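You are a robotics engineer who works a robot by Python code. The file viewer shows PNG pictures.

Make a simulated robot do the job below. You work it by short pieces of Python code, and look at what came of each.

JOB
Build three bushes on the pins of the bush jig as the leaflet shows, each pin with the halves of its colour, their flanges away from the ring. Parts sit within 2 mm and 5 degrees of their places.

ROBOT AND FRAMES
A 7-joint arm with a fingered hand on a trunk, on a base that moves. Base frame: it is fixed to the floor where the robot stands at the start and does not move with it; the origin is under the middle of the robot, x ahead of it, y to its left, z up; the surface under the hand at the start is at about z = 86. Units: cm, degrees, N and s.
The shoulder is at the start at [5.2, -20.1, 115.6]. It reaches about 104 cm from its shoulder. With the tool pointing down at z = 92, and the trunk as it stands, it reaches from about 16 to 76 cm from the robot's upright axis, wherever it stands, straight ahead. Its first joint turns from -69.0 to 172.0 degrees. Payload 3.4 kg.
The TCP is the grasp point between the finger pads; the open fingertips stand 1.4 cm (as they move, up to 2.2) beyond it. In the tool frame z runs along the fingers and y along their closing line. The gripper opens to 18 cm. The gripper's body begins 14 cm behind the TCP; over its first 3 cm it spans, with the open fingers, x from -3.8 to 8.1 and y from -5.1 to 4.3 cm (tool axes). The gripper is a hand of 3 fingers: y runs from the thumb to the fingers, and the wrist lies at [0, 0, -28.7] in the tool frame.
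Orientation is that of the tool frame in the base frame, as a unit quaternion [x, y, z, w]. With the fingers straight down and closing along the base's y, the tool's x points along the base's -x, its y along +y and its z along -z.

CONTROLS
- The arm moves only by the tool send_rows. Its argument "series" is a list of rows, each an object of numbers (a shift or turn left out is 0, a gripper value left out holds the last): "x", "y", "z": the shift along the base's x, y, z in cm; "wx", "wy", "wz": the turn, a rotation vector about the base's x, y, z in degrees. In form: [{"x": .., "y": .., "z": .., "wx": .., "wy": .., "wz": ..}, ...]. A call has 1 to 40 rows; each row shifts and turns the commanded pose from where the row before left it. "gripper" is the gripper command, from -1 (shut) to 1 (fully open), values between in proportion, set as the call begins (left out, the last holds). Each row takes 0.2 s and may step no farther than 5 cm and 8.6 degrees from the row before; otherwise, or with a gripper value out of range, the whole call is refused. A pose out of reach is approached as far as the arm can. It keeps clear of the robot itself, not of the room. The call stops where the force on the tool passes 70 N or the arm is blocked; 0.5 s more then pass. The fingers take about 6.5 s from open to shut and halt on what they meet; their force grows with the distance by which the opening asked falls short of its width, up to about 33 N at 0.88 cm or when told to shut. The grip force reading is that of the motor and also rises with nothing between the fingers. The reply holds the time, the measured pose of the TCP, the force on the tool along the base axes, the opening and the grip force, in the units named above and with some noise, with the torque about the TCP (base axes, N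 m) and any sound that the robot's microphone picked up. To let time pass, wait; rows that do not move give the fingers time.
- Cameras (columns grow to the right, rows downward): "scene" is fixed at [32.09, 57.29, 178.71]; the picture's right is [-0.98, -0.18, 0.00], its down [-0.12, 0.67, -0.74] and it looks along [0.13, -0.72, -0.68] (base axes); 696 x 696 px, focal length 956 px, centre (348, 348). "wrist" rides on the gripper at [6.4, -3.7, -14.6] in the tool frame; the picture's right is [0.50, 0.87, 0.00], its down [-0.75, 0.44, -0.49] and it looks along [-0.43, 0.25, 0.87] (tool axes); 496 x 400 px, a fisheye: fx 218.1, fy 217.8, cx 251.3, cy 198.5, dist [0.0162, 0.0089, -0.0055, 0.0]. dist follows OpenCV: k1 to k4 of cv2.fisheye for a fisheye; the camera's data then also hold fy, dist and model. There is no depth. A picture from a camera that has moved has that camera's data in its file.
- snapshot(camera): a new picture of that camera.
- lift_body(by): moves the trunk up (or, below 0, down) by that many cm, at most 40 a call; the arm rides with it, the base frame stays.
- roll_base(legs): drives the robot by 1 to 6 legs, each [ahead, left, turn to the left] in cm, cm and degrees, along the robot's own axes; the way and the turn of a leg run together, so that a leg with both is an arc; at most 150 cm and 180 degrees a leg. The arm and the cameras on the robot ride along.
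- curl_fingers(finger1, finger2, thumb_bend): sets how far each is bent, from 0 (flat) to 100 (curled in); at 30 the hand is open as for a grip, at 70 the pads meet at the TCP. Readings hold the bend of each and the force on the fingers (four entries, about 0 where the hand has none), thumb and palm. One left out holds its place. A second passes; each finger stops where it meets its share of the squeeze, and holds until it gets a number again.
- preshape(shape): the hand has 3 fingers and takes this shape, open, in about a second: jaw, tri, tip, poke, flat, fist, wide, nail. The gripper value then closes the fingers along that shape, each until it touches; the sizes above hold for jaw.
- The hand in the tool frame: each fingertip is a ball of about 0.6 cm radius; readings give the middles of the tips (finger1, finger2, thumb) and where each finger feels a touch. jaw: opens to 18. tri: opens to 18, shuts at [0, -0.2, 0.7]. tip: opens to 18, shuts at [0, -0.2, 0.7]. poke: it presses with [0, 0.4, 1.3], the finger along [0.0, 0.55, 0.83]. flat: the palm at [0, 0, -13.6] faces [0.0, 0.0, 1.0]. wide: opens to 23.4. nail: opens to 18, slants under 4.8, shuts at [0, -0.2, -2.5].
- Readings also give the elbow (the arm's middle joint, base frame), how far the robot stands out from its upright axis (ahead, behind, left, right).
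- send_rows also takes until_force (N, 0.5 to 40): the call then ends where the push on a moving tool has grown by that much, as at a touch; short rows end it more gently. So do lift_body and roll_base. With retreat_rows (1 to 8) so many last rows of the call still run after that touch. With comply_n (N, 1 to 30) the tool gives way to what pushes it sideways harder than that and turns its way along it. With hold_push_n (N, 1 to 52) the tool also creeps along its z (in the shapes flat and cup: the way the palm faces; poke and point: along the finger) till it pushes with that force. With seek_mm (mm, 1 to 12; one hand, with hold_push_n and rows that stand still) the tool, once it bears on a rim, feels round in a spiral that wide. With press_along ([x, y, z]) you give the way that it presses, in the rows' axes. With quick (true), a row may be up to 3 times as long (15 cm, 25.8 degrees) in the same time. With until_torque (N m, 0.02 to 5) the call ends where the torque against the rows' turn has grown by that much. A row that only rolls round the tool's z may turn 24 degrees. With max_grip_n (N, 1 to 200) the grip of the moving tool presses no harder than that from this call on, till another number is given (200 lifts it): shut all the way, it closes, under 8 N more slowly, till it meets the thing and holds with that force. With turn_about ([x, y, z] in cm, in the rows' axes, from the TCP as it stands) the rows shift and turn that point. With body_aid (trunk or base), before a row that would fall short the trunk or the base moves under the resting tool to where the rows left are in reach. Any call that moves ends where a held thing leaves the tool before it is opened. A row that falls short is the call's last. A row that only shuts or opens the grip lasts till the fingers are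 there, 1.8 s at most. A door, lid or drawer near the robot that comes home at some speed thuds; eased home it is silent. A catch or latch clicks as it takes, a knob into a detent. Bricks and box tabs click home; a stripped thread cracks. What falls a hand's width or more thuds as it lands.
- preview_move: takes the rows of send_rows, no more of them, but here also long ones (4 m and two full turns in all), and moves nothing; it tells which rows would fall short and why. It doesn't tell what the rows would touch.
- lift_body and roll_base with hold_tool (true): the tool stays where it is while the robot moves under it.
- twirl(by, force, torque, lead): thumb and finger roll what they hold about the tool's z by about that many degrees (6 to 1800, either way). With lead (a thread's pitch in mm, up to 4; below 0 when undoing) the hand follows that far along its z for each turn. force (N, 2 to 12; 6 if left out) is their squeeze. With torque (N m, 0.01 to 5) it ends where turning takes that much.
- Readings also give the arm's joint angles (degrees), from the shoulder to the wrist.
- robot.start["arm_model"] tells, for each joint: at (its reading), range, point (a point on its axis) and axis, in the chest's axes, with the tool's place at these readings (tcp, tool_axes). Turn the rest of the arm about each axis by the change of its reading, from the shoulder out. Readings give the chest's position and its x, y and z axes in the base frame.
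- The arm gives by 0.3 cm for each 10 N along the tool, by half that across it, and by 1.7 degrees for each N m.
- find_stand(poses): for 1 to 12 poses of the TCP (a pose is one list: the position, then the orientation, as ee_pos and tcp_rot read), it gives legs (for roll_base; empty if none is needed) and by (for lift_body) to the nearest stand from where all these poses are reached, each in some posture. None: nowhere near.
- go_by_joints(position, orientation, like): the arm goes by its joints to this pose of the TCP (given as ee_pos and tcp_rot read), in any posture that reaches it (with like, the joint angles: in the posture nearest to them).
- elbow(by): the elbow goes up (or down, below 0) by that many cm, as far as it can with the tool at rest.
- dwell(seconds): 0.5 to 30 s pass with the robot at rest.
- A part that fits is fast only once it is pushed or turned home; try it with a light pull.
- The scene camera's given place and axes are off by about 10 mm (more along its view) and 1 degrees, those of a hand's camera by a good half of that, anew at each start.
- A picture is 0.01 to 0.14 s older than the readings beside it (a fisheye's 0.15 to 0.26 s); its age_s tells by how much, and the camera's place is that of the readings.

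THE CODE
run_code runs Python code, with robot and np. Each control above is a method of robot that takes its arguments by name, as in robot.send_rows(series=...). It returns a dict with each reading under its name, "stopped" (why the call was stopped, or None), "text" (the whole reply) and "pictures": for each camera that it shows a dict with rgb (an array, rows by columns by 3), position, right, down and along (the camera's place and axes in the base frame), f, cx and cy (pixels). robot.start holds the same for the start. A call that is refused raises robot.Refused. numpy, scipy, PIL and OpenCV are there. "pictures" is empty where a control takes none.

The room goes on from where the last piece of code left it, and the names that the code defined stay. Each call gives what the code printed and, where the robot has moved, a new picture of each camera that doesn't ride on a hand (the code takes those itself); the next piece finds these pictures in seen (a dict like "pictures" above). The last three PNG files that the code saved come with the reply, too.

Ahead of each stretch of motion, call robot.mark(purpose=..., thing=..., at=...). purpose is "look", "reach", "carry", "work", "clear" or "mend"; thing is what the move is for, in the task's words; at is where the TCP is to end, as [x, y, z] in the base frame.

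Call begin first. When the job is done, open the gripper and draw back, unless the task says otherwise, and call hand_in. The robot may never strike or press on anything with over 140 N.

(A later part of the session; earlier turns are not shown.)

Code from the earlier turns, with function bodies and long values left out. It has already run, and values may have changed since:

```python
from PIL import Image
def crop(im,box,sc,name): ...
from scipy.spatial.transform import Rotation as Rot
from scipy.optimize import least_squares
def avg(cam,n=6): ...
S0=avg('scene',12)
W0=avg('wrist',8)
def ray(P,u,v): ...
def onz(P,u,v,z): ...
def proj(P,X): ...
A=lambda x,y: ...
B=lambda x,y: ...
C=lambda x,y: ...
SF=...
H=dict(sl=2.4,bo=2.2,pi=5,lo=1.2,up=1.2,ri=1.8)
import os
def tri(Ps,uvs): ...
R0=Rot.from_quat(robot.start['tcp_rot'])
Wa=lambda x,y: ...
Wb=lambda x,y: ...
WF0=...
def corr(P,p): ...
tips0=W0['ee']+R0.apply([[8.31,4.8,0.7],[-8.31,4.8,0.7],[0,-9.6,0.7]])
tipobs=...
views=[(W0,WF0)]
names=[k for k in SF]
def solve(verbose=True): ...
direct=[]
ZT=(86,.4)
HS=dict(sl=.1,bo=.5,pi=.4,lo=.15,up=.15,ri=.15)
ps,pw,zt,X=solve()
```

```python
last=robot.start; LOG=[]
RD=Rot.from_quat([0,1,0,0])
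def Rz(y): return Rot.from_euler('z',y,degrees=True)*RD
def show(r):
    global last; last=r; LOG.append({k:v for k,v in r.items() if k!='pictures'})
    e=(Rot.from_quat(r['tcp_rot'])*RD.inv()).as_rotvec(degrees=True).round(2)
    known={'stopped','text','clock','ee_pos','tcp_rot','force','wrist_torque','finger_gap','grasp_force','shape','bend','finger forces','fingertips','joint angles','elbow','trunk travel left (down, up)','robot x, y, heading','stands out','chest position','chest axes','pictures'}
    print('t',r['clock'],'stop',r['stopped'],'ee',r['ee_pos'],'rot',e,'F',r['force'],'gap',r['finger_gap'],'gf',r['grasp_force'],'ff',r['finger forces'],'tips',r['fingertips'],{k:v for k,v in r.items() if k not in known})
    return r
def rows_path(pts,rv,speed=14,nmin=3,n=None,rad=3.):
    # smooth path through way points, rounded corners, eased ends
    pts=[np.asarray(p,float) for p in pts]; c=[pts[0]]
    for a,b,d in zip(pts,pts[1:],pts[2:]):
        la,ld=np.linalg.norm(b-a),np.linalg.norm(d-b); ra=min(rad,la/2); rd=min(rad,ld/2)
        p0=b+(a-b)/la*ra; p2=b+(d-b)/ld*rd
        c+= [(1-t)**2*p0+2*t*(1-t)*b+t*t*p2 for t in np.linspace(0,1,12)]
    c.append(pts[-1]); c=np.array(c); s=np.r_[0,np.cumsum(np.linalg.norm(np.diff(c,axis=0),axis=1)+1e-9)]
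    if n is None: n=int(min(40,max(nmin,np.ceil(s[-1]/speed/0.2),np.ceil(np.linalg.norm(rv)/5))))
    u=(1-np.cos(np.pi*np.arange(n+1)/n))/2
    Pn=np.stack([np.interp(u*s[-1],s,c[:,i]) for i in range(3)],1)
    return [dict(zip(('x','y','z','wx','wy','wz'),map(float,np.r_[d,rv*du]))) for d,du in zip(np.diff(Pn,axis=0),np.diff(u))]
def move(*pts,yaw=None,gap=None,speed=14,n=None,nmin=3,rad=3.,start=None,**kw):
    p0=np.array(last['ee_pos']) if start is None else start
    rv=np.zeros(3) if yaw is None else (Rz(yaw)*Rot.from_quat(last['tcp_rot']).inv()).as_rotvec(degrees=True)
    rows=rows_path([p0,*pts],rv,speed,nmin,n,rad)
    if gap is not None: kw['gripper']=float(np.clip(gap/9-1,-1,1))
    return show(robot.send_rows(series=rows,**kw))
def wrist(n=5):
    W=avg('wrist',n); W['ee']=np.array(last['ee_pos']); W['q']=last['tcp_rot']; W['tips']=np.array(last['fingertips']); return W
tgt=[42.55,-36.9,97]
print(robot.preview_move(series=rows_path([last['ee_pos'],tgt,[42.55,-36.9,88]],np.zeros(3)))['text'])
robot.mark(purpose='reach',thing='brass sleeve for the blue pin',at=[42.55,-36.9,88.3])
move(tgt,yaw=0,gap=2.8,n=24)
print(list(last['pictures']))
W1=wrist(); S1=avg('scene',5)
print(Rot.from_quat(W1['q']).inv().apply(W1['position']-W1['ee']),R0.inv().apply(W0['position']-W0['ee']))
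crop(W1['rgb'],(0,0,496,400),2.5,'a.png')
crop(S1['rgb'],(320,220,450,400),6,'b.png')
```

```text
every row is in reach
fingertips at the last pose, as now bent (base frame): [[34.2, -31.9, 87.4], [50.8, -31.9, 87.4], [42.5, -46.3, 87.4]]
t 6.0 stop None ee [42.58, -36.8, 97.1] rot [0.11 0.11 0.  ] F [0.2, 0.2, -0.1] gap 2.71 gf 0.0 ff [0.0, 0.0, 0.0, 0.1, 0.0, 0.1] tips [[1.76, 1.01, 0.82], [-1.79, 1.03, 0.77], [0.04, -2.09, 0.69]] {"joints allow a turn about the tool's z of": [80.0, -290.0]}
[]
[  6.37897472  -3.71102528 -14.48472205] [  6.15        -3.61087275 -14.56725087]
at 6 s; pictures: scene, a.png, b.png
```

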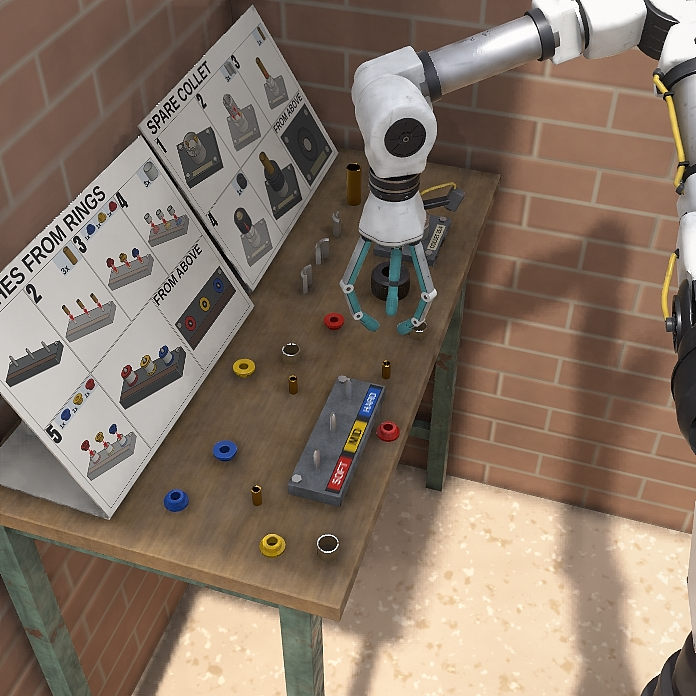

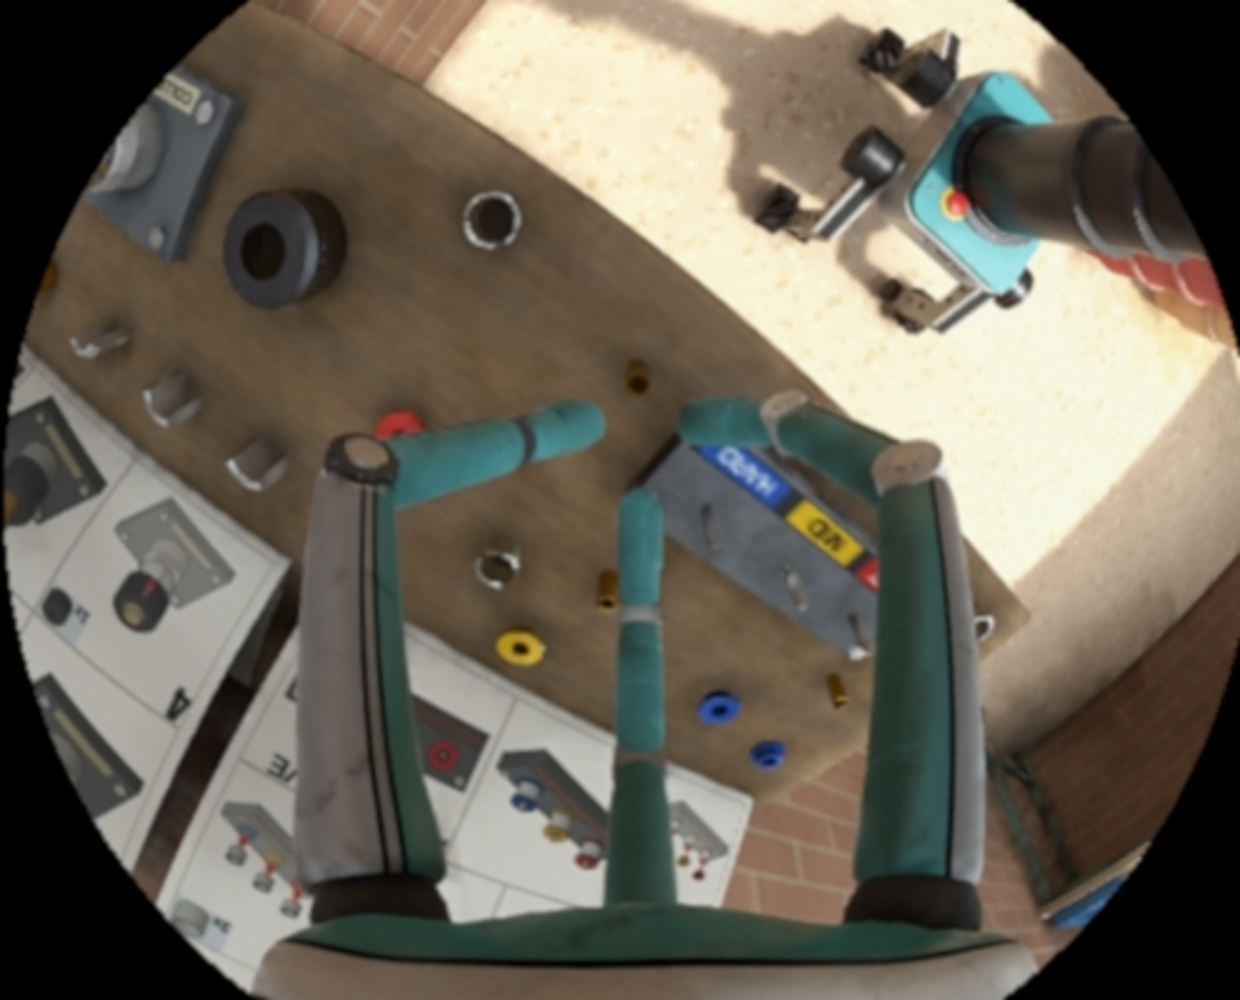

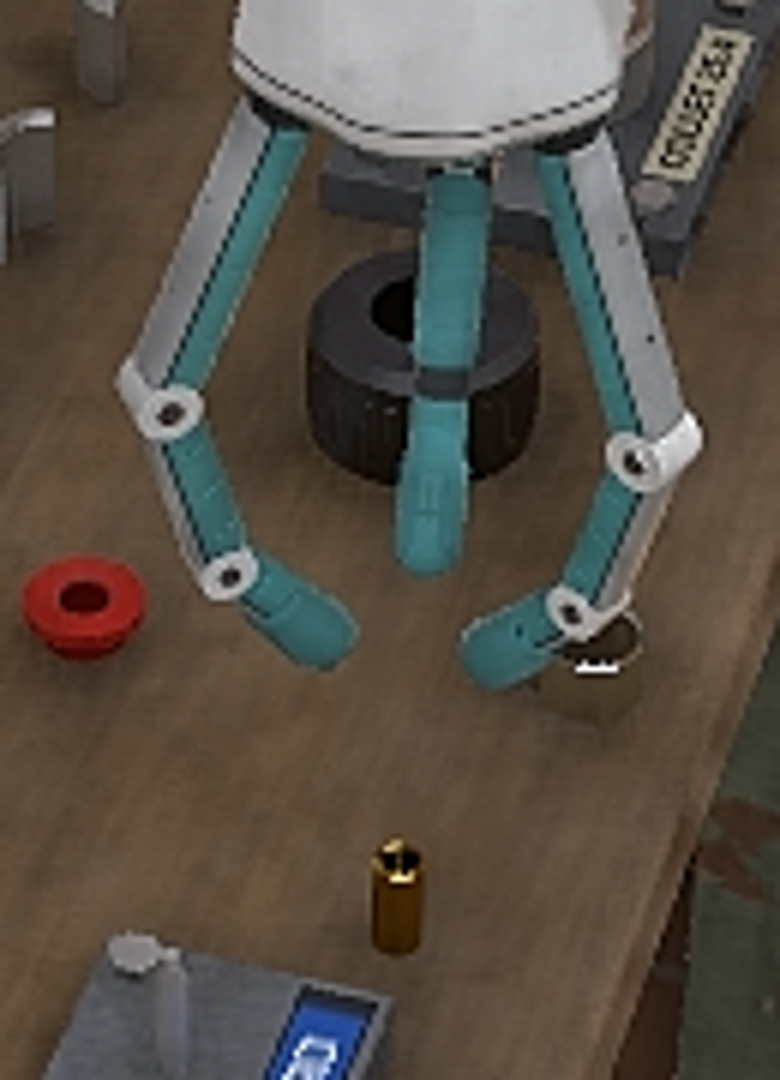

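```python
print(last['text'])
for i in range(3):
    show(robot.dwell(seconds=0.5)); p=robot.snapshot(camera='wrist')['pictures']['wrist']; print(p['position'],p['right'],p['along'],last['robot x, y, heading'])
def tiles(P,cs,half=14,sc=11,name='a.png',cols=4,marks=None,gain=1.4):
    from PIL import ImageDraw
    T=[];org={}
    for k,c in cs.items():
        u0,v0=int(round(c[0]))-half,int(round(c[1]))-half; org[k]=(u0,v0)
        a=Image.fromarray(np.clip(P['rgb']*gain,0,255).astype(np.uint8)).crop((u0,v0,u0+2*half,v0+2*half)).resize((2*half*sc,)*2,Image.BICUBIC)
        d=ImageDraw.Draw(a); d.text((3,3),k,fill=(255,255,0)); x,y=(c[0]-u0)*sc,(c[1]-v0)*sc; d.ellipse((x-2,y-2,x+2,y+2),fill=(0,255,0))
        if marks is not None:
            for m in marks:
                x,y=(m[0]-u0)*sc,(m[1]-v0)*sc; d.ellipse((x-1,y-1,x+1,y+1),fill=(255,0,255))
        T.append(a)
    w=2*half*sc; im=Image.new('RGB',(w*min(cols,len(T)),w*((len(T)+cols-1)//cols)))
    for i,a in enumerate(T): im.paste(a,(w*(i%cols),w*(i//cols)))
    im.save(name); ks=list(cs)
    def back(k,x,y):
        i=ks.index(k); return (org[k][0]+(x-w*(i%cols))/sc,org[k][1]+(y-w*(i//cols))/sc)
    return back
Wc=corr(W1,pw)
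bk=tiles(W1,{k:proj(Wc,X[k]) for k in ['slC','riC','riB','upY','upB','loB','slA','slB','pinB','pinY','pinR','boltN']})
```

```text
clock: 6.0
ee_pos: [42.58, -36.8, 97.1]
tcp_rot: [0.0, 1.0, 0.001, -0.001]
force: [0.2, 0.2, -0.1]
wrist_torque: [0.0, 0.02, -0.01]
finger_gap: 2.71
grasp_force: 0.0
shape: jaw
bend: [64.0, 64.0, 64.0]
finger forces: [0.0, 0.0, 0.0, 0.1, 0.0, 0.1]
fingertips: [[1.76, 1.01, 0.82], [-1.79, 1.03, 0.77], [0.04, -2.09, 0.69]]
joint angles: [-4.7, 119.7, 6.8, 112.2, -64.5, 74.8, 113.5]
elbow: [11.84, -52.87, 134.02]
joints allow a turn about the tool's z of: [80.0, -290.0]
trunk travel left (down, up): [-26.4, 27.8]
robot x, y, heading: [0.02, -0.08, 0.3]
stands out: [50.2, 25.5, 23.7, 62.4]
chest position: [3.4, -0.65, 115.84]
chest axes: [[0.994, 0.0006, -0.1093], [0.0, 1.0, 0.0056], [0.1093, -0.0055, 0.994]]
t 6.5 stop None ee [42.56, -36.76, 97.14] rot [0.11 0.11 0.  ] F [-0.2, -0.4, 0.0] gap 2.71 gf 0.1 ff [0.0, 0.1, 0.0, 0.0, 0.0, 0.0] tips [[1.76, 1.01, 0.82], [-1.79, 1.03, 0.77], [0.04, -2.09, 0.69]] {'mean force': [0.15, 0.12, 0.2]}
[ 36.22 -40.51 111.62] [-0.499   0.8666  0.0032] [ 0.4252  0.248  -0.8704] [0.02, -0.08, 0.3]
t 7.0 stop None ee [42.57, -36.77, 97.14] rot [0.11 0.11 0.  ] F [0.1, -0.3, 0.4] gap 2.71 gf 0.0 ff [0.0, 0.0, 0.1, 0.0, 0.0, 0.0] tips [[1.76, 1.01, 0.82], [-1.79, 1.03, 0.77], [0.04, -2.09, 0.69]] {'mean force': [-0.16, -0.35, 0.38]}
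[ 36.22 -40.52 111.62] [-0.4989  0.8667  0.0032] [ 0.4252  0.248  -0.8704] [0.02, -0.08, 0.3]
t 7.5 stop None ee [42.56, -36.77, 97.13] rot [0.11 0.11 0.  ] F [-0.3, 0.3, 0.5] gap 2.71 gf 0.0 ff [0.0, 0.1, 0.0, 0.0, 0.0, 0.1] tips [[1.76, 1.01, 0.82], [-1.79, 1.03, 0.77], [0.04, -2.09, 0.69]] {'mean force': [-0.15, 0.0, 0.32]}
[ 36.22 -40.52 111.62] [-0.4989  0.8667  0.0033] [ 0.4252  0.248  -0.8704] [0.02, -0.08, 0.3]
at 7 s; pictures: scene, a.png
```

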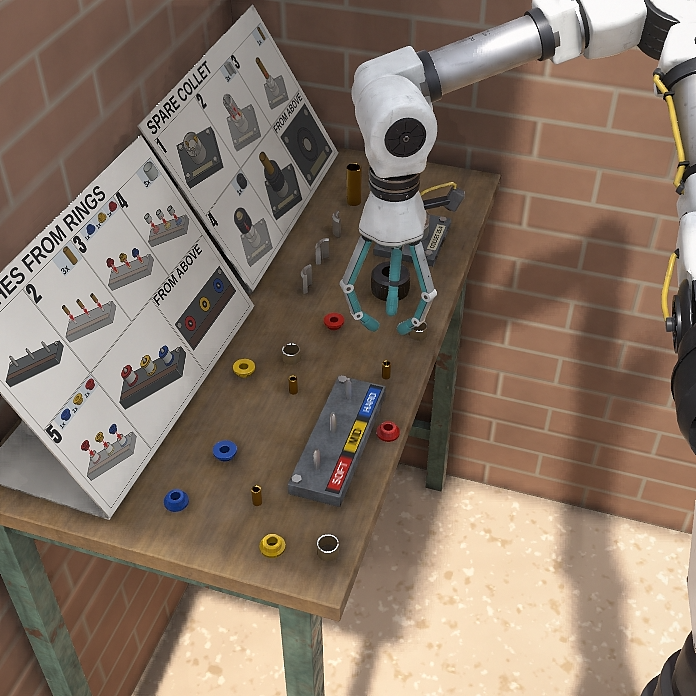

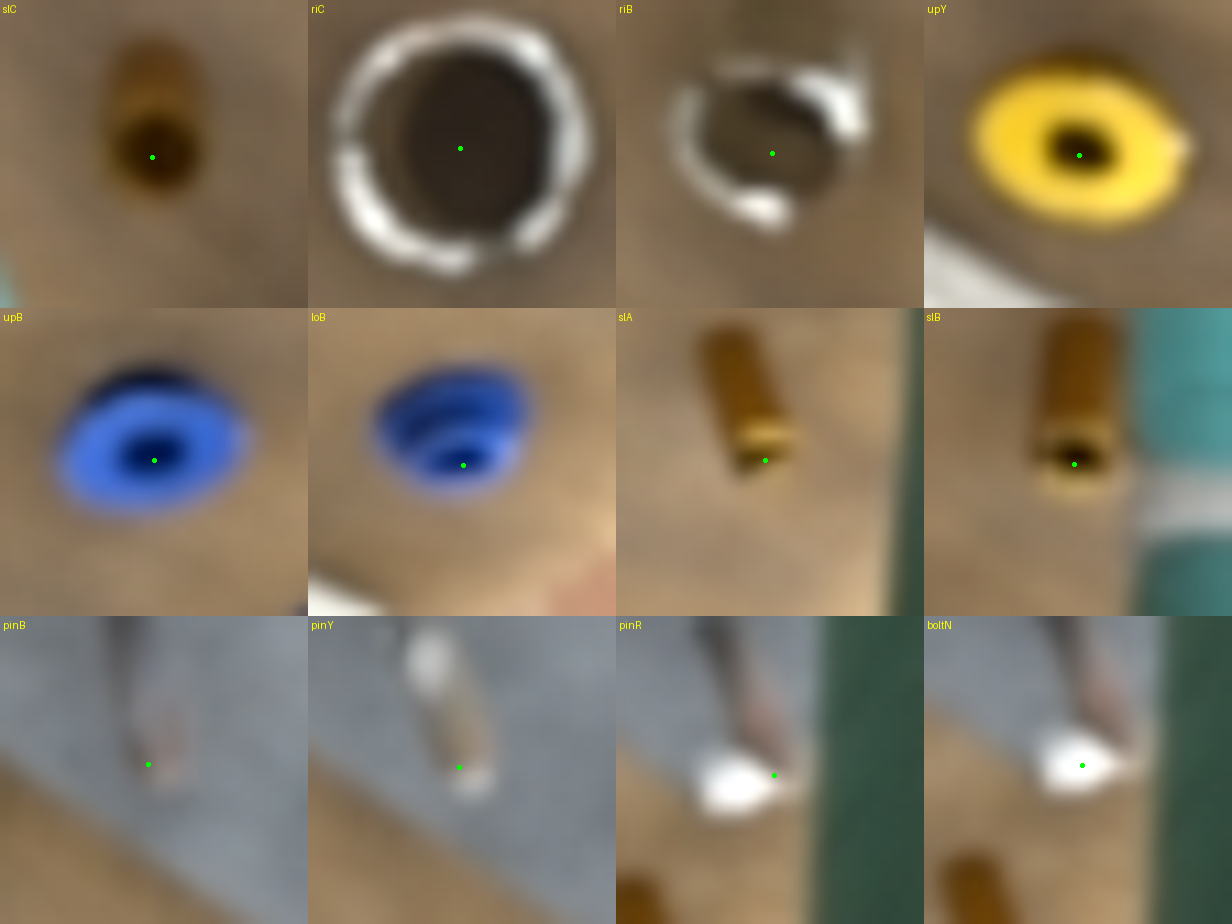

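```python
def Mof(P):
    M=np.stack([P['right'],P['down'],P['along']],1); U,_,Vt=np.linalg.svd(M); return U@Vt
MT=Rot.from_matrix(np.array([Rot.from_quat(W['q']).inv().as_matrix()@Mof(W) for W in (W0,W1)])).mean().as_matrix()
OFF=np.array([6.38,-3.69,-14.55])
def tool(W):
    R=Mof(W)@MT.T; return W['position']-R@OFF,R
def t2b(W,p):
    t,R=tool(W); return t+np.asarray(p)@R.T
def b2t(W,p):
    t,R=tool(W); return (np.asarray(p)-t)@R
WF1=dict(slC=bk('slC',157,152),riC=bk('riC',461,144),riB=bk('riB',769,140),upY=bk('upY',1081,149),upB=bk('upB',153,453),loB=bk('loB',459,460),slA=bk('slA',761,456),slB=bk('slB',1076,458),boltN=bk('boltN',1077,763))
views=[(W0,WF0),(W1,WF1)]
tips0=t2b(W0,robot.start['fingertips'])
tipobs=[('w',W0,tips0,np.array([(362.3,128),(255.3,265),(150.2,127)]),1.2),('s',S0,tips0,np.array([(473.3,256.5),(315.7,240.5),(410,173.8)]),1.2)]
ps,pw,zt,X=solve()
from PIL import ImageDraw
def circ(c,r,n=48,R=np.eye(3)):
    a=np.linspace(0,2*np.pi,n,endpoint=False); return np.asarray(c)+(np.stack([r*np.cos(a),r*np.sin(a),0*a],1))@R.T
def ball(P,c,r=0.65):
    d=c-P['position']; d/=np.linalg.norm(d); a=np.cross(d,[0.1,0.2,1]); a/=np.linalg.norm(a); return circ(c,r,32,np.stack([a,np.cross(d,a),d],1))
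def over(P,c,half,sc,curves,name=None,gain=1.4):
    u0,v0=int(round(c[0]))-half,int(round(c[1]))-half
    a=Image.fromarray(np.clip(P['rgb']*gain,0,255).astype(np.uint8)).crop((u0,v0,u0+2*half,v0+2*half)).resize((2*half*sc,)*2,Image.BICUBIC); d=ImageDraw.Draw(a)
    for i,cv in enumerate(curves):
        for m in np.atleast_2d(proj(P,cv)):
            x,y=(m[0]-u0)*sc,(m[1]-v0)*sc; d.ellipse((x-1,y-1,x+1,y+1),fill=[(0,255,0),(255,0,255),(255,255,255)][i%3])
    if name: a.save(name); print(name,'origin',u0,v0,'scale',sc)
    return a
Wc=corr(W1,pw); Sc=corr(S1,ps); T=t2b(W1,W1['tips'])
print(tool(W1)[0])
over(Wc,proj(Wc,T.mean(0)),45,12,[ball(Wc,t) for t in T]+[T],'a.png')
over(Sc,proj(Sc,T.mean(0)),45,12,[ball(Sc,t) for t in T]+[T],'b.png')
over(Wc,proj(Wc,X['pinY']-[0,0,1.5]),45,12,[np.array([X[k]-[0,0,h] for h in np.arange(0,3.3,.4)]) for k in('pinB','pinY','pinR')],'c.png')
```

```text
ps [-0.29 -0.65 -0.46 -0.32  0.59  0.37] pw [-0.12  0.35 -0.71  0.12 -0.81 -0.32] [0.09 0.08 0.11 0.12 0.18 0.2 ] zt 86.09 0.14 {'sl': 2.5, 'bo': 2.33, 'pi': 5.0, 'lo': 1.15, 'up': 1.15, 'ri': 1.69} cost 8.5 108
slB [ 54.78 -31.78  88.59] [0.1 0.1] [-0.1  0. ] [[0.1, -0.3], [-0.0, 0.0]]
slC [ 42.74 -36.77  88.59] [0.07 0.08] [0.1 0.1] [[0.2, 0.0], [-0.2, 0.0]]
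boltF [ 48.2  -33.03  88.42] [0.09 0.1 ] [-0.  -0.1] [[0.2, 0.0]]
boltN [ 50.8  -15.13  88.42] [0.12 0.12] [-0.2 -0. ] [[-0.0, -0.2], [0.1, -0.2]]
pinB [ 46.97 -30.33  91.09] [0.12 0.45] [ 0. -0.] []
pinY [ 47.86 -24.01  91.09] [0.13 0.42] [-0.  0.] []
pinR [ 48.76 -17.78  91.09] [0.14 0.39] [-0. -0.] []
loR [ 41.01 -26.4   87.25] [0.09 0.1 ] [ 0.  -0.1] [[0.1, 0.1]]
upB [ 60.98 -19.12  87.25] [0.13 0.14] [ 0.1 -0. ] [[0.1, 0.1], [-0.0, 0.1]]
loB [ 64.94 -10.91  87.25] [0.16 0.16] [-0.  -0.1] [[0.0, 0.1], [0.1, 0.0]]
slA [ 55.19 -12.53  88.59] [0.13 0.14] [0.1 0. ] [[-0.3, 0.3], [0.1, -0.1]]
loY [51.89 -6.4  87.25] [0.15 0.14] [0.  0.2] [[-0.4, -0.2]]
riA [45.37 -6.8  87.78] [0.14 0.14] [-0. -0.] []
upY [ 62.28 -34.29  87.25] [0.11 0.12] [0. 0.] [[0.0, 0.1], [-0.1, -0.0]]
riB [ 56.43 -38.15  87.78] [0.1 0.1] [ 0.1 -0. ] [[0.0, 0.1]]
upR [ 51.73 -46.03  87.25] [0.1  0.11] [-0.   0.1] [[-0.1, -0.1]]
riC [ 39.33 -46.11  87.78] [0.08 0.08] [-0.  0.] [[0.0, -0.1], [-0.0, -0.0]]
w [[0.8, 0.9], [-0.2, -1.4], [-0.4, 0.1]]
s [[-0.5, -0.6], [0.6, -0.0], [-0.1, 0.1]]
[ 42.59395227 -36.81639976  97.04153229]
a.png origin 211 136 scale 12
b.png origin 344 276 scale 12
c.png origin 272 189 scale 12
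at 7 s; pictures: a.png, b.png, c.png
```

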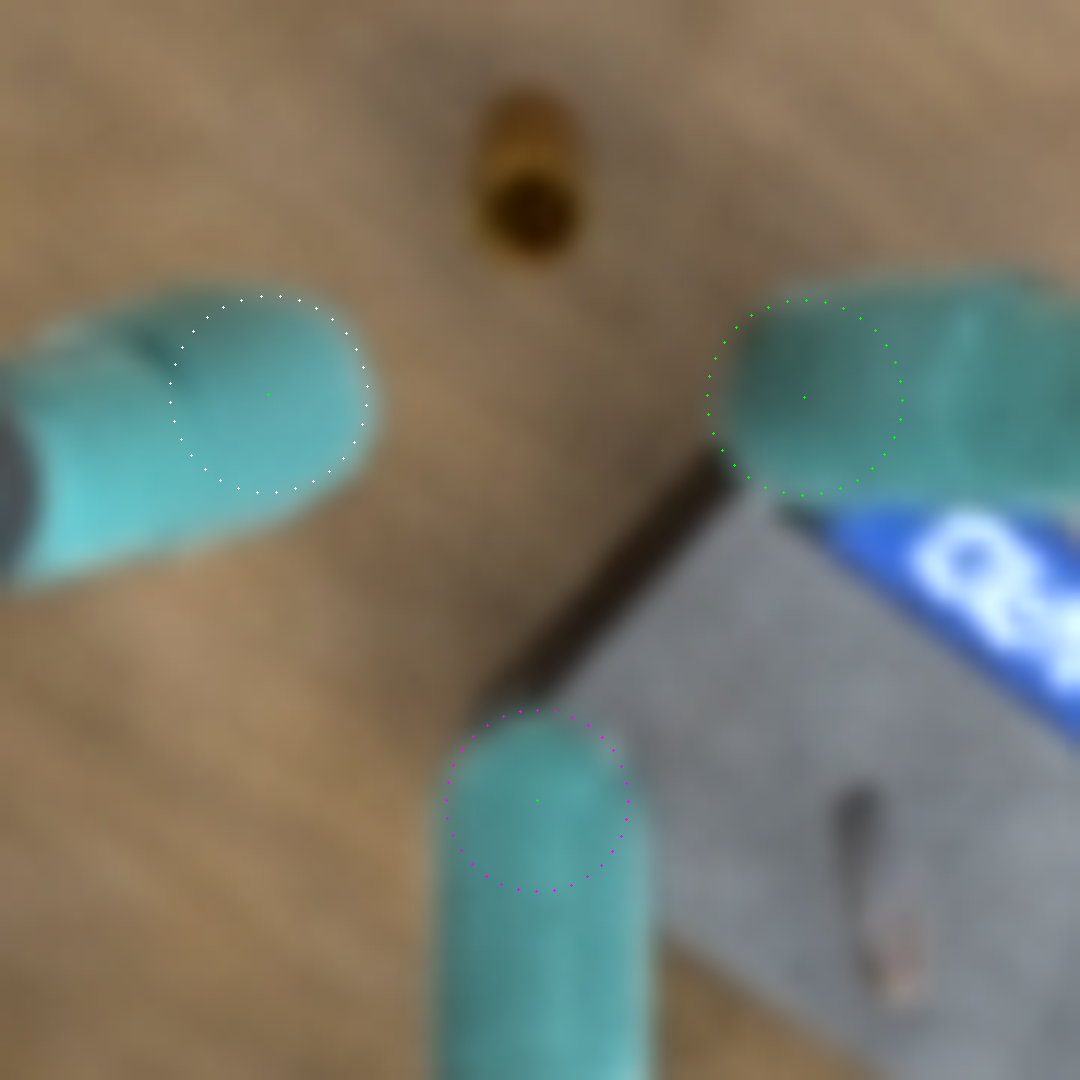

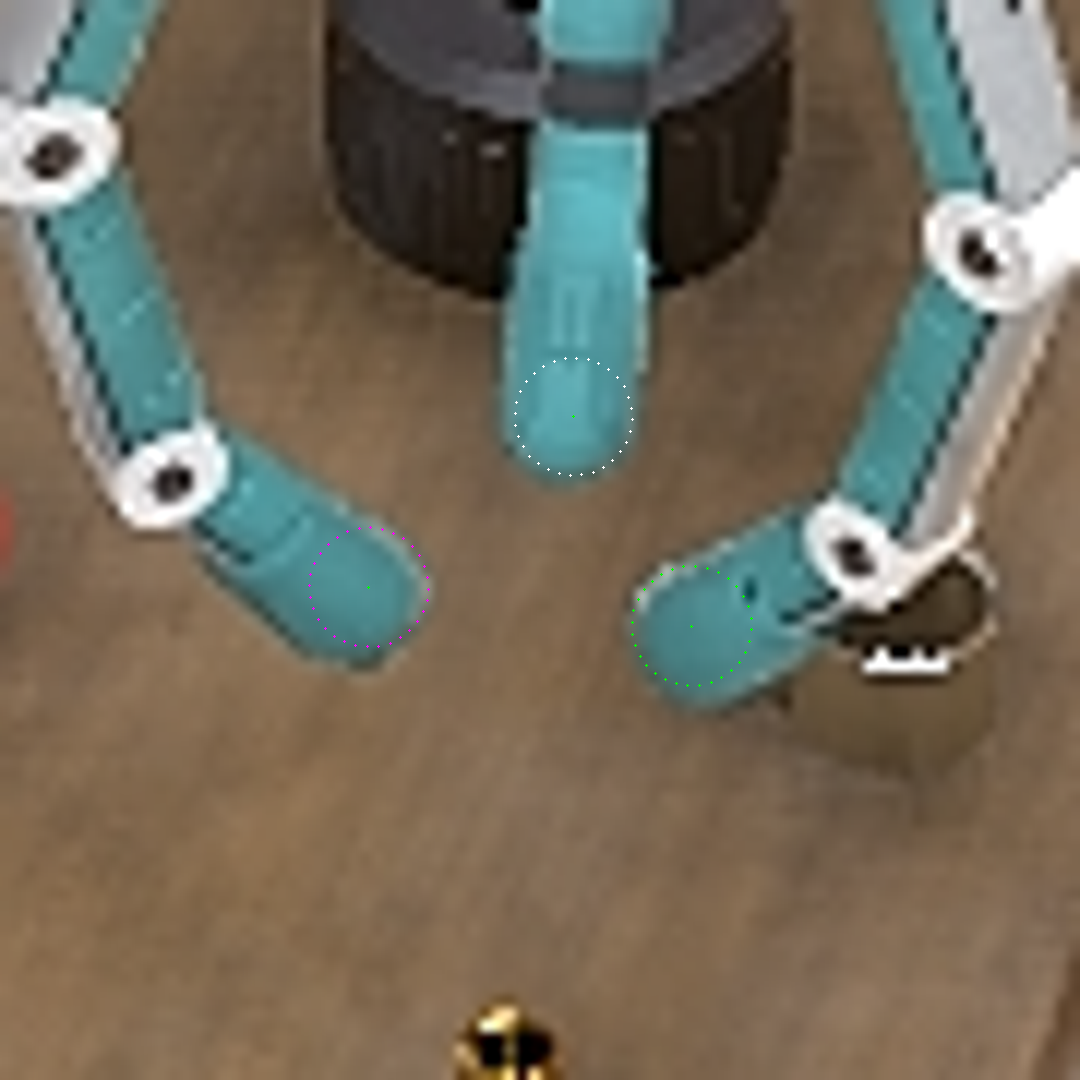

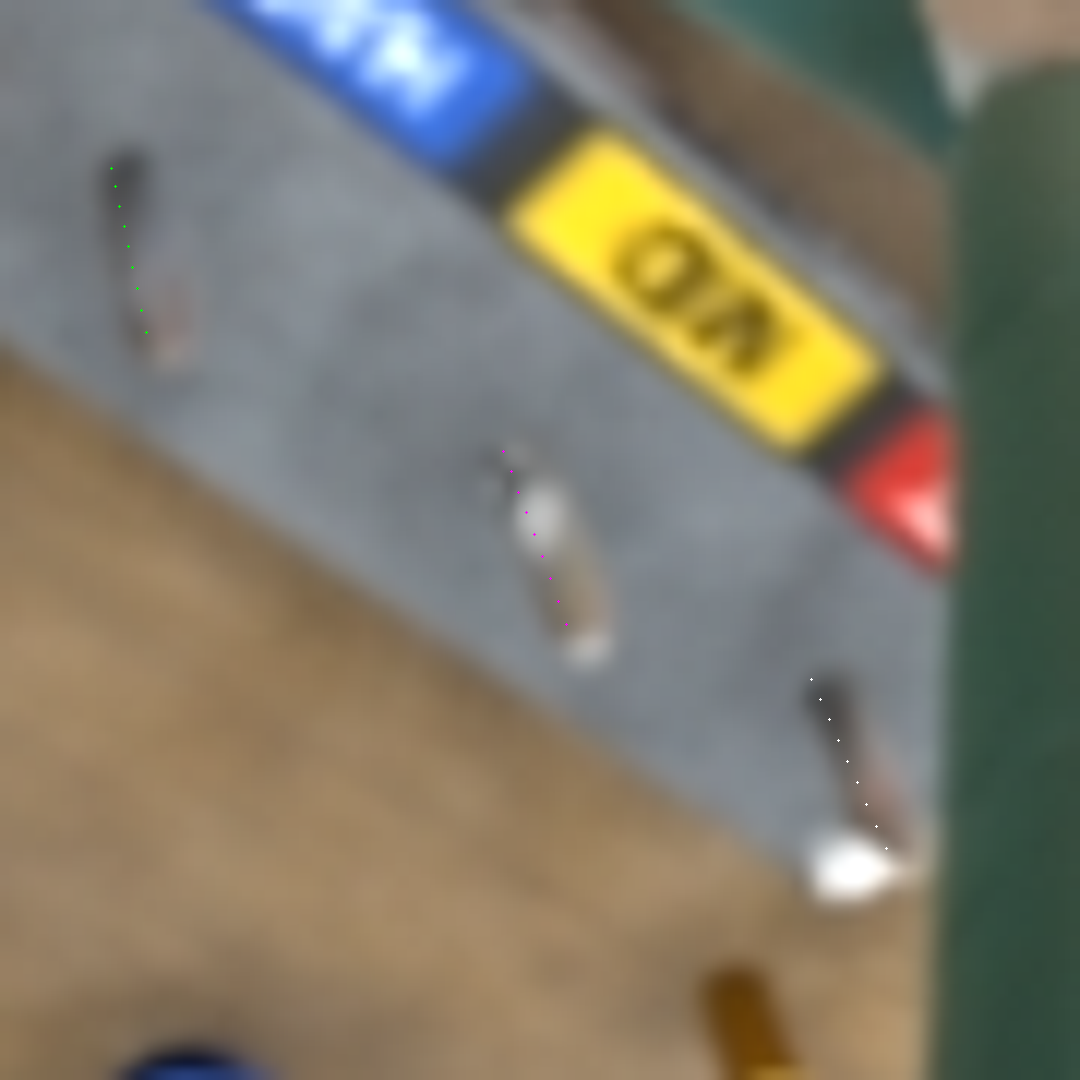

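```python
WF1.update(pinB=(272+168/12,189+345/12),pinY=(272+587/12,189+645/12),pinR=(272+901/12,189+868/12))
tipobs+= [('w',W1,T,np.array([(818,398),(541,808),(282,396)])/12+[211,136],0.6),('s',S1,T,np.array([(696,634),(364,594),(569,422)])/12+[344,276],0.7)]
ps,pw,zt,X=solve()
def goto(W,*pts,**kw):
    # way points are given in the frame of the calibrated wrist camera
    return move(*pts,start=tool(W)[0],**kw)
goto(W1,[*X['slC'][:2],89.8],gap=2.3,n=9)
W2=wrist(); S2=avg('scene',5); print(tool(W2)[0])
def cyl(c,r,h,ri=None):
    o=[circ(c,r),circ(np.asarray(c)-[0,0,h],r)]
    if ri: o[0]=np.r_[o[0],circ(c,ri,24)]
    return o
def both(W,S,c,curves,hw=45,hs=45,balls=True):
    Wc=corr(W,pw); Sc=corr(S,ps); T=t2b(W,W['tips'])
    over(Wc,proj(Wc,c),hw,1080//(2*hw),curves+([np.concatenate([ball(Wc,t) for t in T])] if balls else []),'a.png')
    over(Sc,proj(Sc,c),hs,1080//(2*hs),curves+([np.concatenate([ball(Sc,t) for t in T])] if balls else []),'b.png')
both(W2,S2,X['slC'],cyl(X['slC'],.6,2.5,.45))
```

```text
ps [-0.31 -0.58 -0.23 -0.26  0.61  0.36] pw [-0.18  0.35 -0.72  0.16 -0.81 -0.35] [0.06 0.05 0.08 0.11 0.17 0.19] zt 86.13 0.1 {'sl': 2.49, 'bo': 2.31, 'pi': 5.21, 'lo': 1.15, 'up': 1.15, 'ri': 1.69} cost 11.4 126
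slB [ 54.76 -31.86  88.62] [0.07 0.07] [-0.1  0. ] [[0.1, -0.3], [-0.0, 0.0]]
slC [ 42.74 -36.85  88.62] [0.05 0.05] [0.1 0.1] [[0.2, 0.0], [-0.2, 0.0]]
boltF [ 48.19 -33.11  88.45] [0.06 0.08] [-0.  -0.1] [[0.2, -0.0]]
boltN [ 50.79 -15.22  88.45] [0.11 0.1 ] [-0.1 -0. ] [[-0.1, -0.2], [0.1, -0.2]]
pinB [ 46.89 -30.23  91.34] [0.06 0.06] [ 0.3 -0.2] [[-0.1, 0.2]]
pinY [ 47.82 -23.87  91.34] [0.08 0.09] [-0.1  0. ] [[0.0, -0.1]]
pinR [ 48.73 -17.69  91.34] [0.1  0.11] [-0.2 -0.2] [[0.1, -0.2]]
loR [ 41.01 -26.48  87.28] [0.07 0.08] [ 0.  -0.1] [[0.1, 0.1]]
upB [ 60.94 -19.21  87.28] [0.11 0.11] [ 0.1 -0. ] [[0.1, 0.0], [-0.0, 0.2]]
loB [ 64.89 -11.01  87.28] [0.14 0.14] [-0.  -0.1] [[0.0, 0.1], [0.2, 0.1]]
slA [ 55.16 -12.63  88.62] [0.12 0.11] [0.1 0. ] [[-0.3, 0.3], [0.1, -0.0]]
loY [51.87 -6.5  87.28] [0.14 0.12] [0.  0.2] [[-0.5, -0.1]]
riA [45.36 -6.89 87.82] [0.13 0.12] [-0.  0.] []
upY [ 62.25 -34.36  87.28] [0.08 0.1 ] [0.  0.1] [[0.0, 0.1], [-0.1, -0.0]]
riB [ 56.4  -38.22  87.82] [0.07 0.08] [ 0.1 -0. ] [[0.0, 0.1]]
upR [ 51.72 -46.1   87.28] [0.07 0.09] [-0.   0.1] [[-0.1, -0.1]]
riC [ 39.34 -46.18  87.82] [0.05 0.06] [-0.1  0. ] [[0.0, -0.0], [-0.0, -0.0]]
w [[1.4, 1.3], [0.3, -1.2], [0.3, 0.2]]
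s [[-0.3, -0.4], [0.4, 0.1], [-0.1, 0.2]]
w [[-0.4, 0.2], [0.4, -0.4], [-0.3, 0.1]]
s [[-0.4, -0.2], [0.3, -0.1], [0.3, -0.0]]
t 9.6 stop None ee [42.52, -37.02, 89.88] rot [0.11 0.   0.  ] F [0.3, 0.3, -0.5] gap 2.23 gf 0.1 ff [0.0, 0.1, 0.0, 0.1, 0.0, 0.0] tips [[1.47, 0.96, 0.76], [-1.43, 0.92, 0.74], [0.01, -1.77, 0.65]] {"joints allow a turn about the tool's z of": [80.0, -290.0]}
[ 42.71381695 -36.91271805  89.86423524]
a.png origin 212 134 scale 12
b.png origin 341 318 scale 12
at 10 s; pictures: scene, a.png, b.png
```

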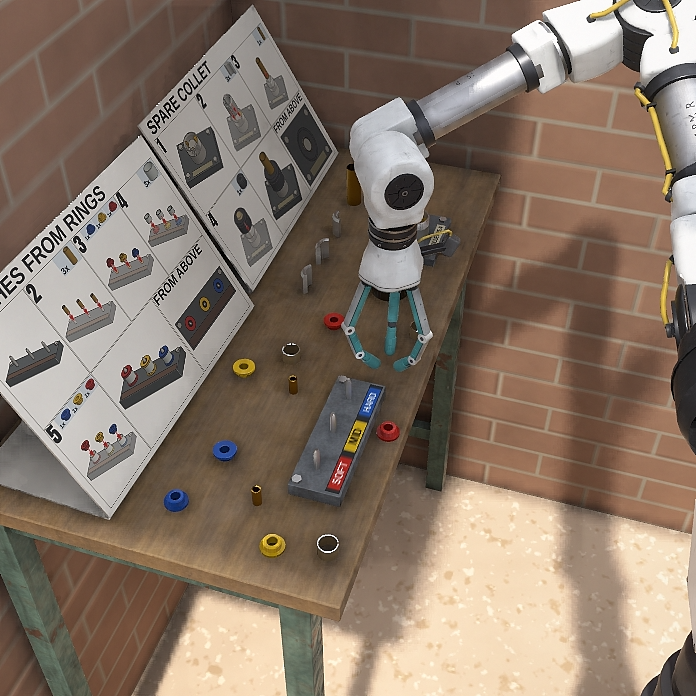

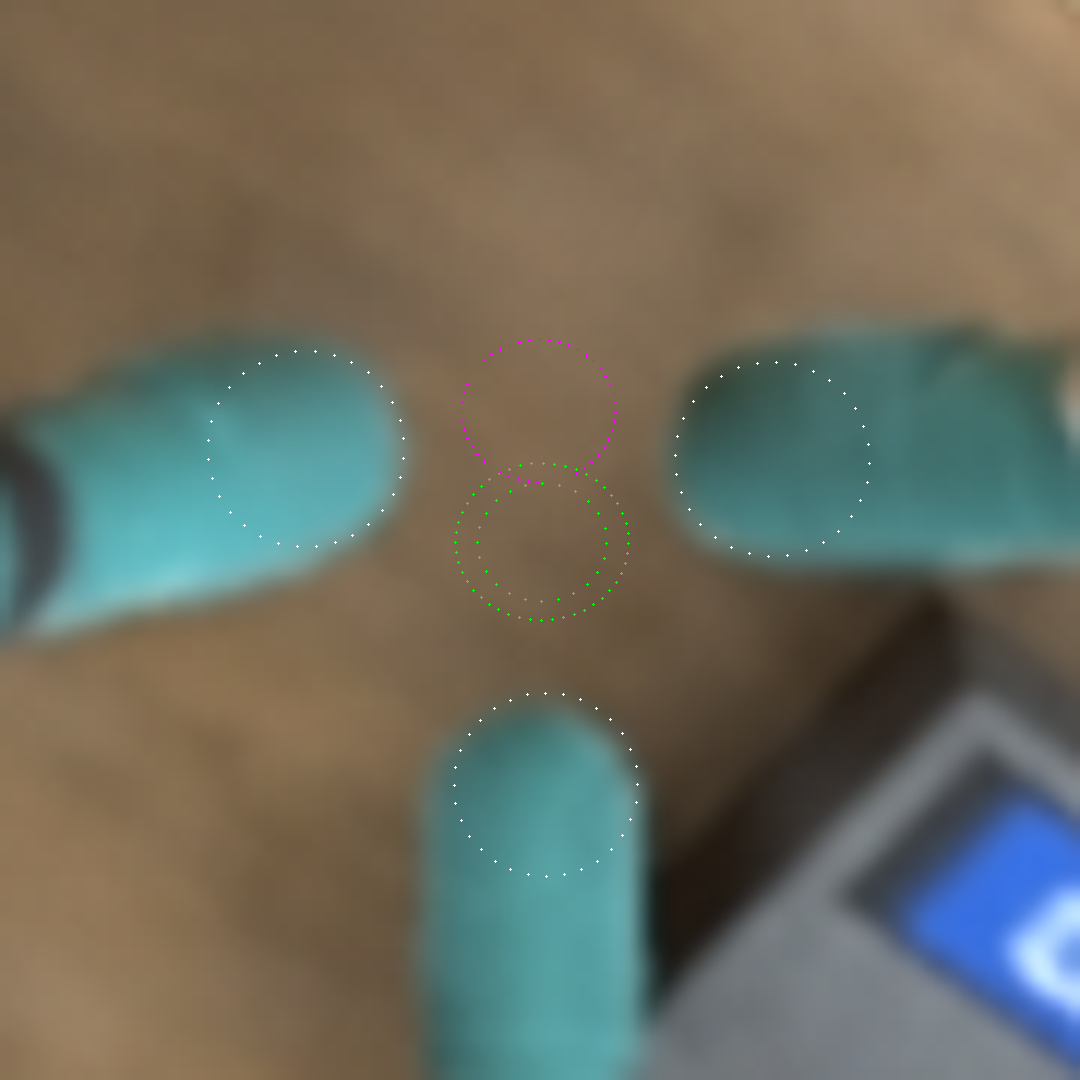

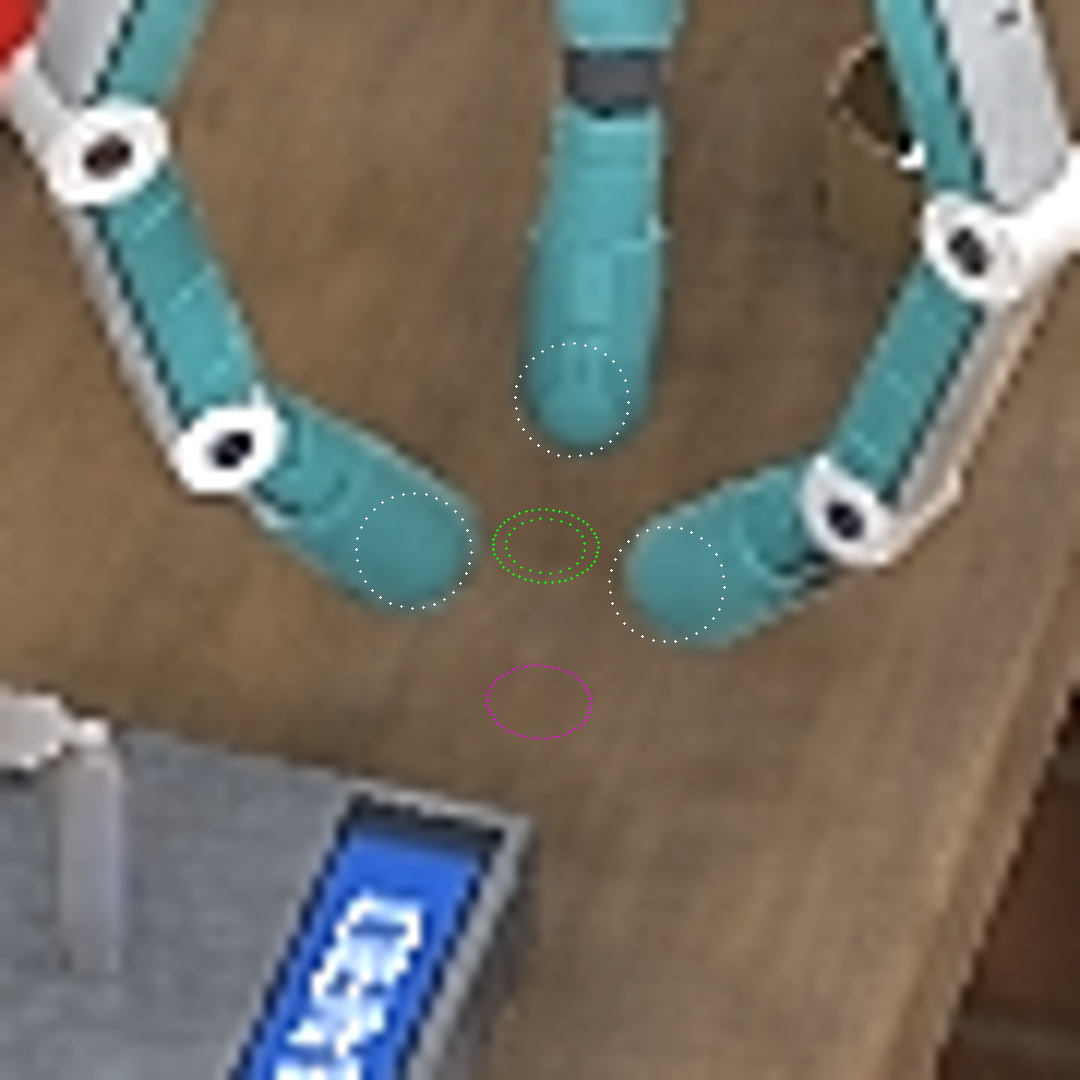

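```python
print(last['text'])
crop(np.clip(W2['rgb']*1.2,0,255),(0,0,496,400),2.6,'a.png')
d=np.abs(S2['rgb']-S1['rgb']); crop(np.clip(d*3,0,255),(0,0,696,696),1.8,'b.png')
crop(S2['rgb'],(140,150,696,696),2.3,'c.png')
```

```text
clock: 9.6
ee_pos: [42.52, -37.02, 89.88]
tcp_rot: [0.0, 1.0, 0.001, 0.0]
force: [0.3, 0.3, -0.5]
wrist_torque: [-0.01, 0.01, -0.02]
finger_gap: 2.23
grasp_force: 0.1
shape: jaw
bend: [65.0, 65.0, 65.0]
finger forces: [0.0, 0.1, 0.0, 0.1, 0.0, 0.0]
fingertips: [[1.47, 0.96, 0.76], [-1.43, 0.92, 0.74], [0.01, -1.77, 0.65]]
joint angles: [-12.2, 118.5, 5.1, 113.8, -70.0, 66.3, 115.7]
elbow: [13.97, -53.46, 132.42]
joints allow a turn about the tool's z of: [80.0, -290.0]
trunk travel left (down, up): [-26.4, 27.8]
robot x, y, heading: [0.02, -0.08, 0.3]
stands out: [50.8, 25.5, 23.7, 62.9]
chest position: [3.4, -0.65, 115.85]
chest axes: [[0.994, 0.0006, -0.1093], [0.0, 1.0, 0.0056], [0.1093, -0.0056, 0.994]]
at 10 s; pictures: a.png, b.png, c.png
```

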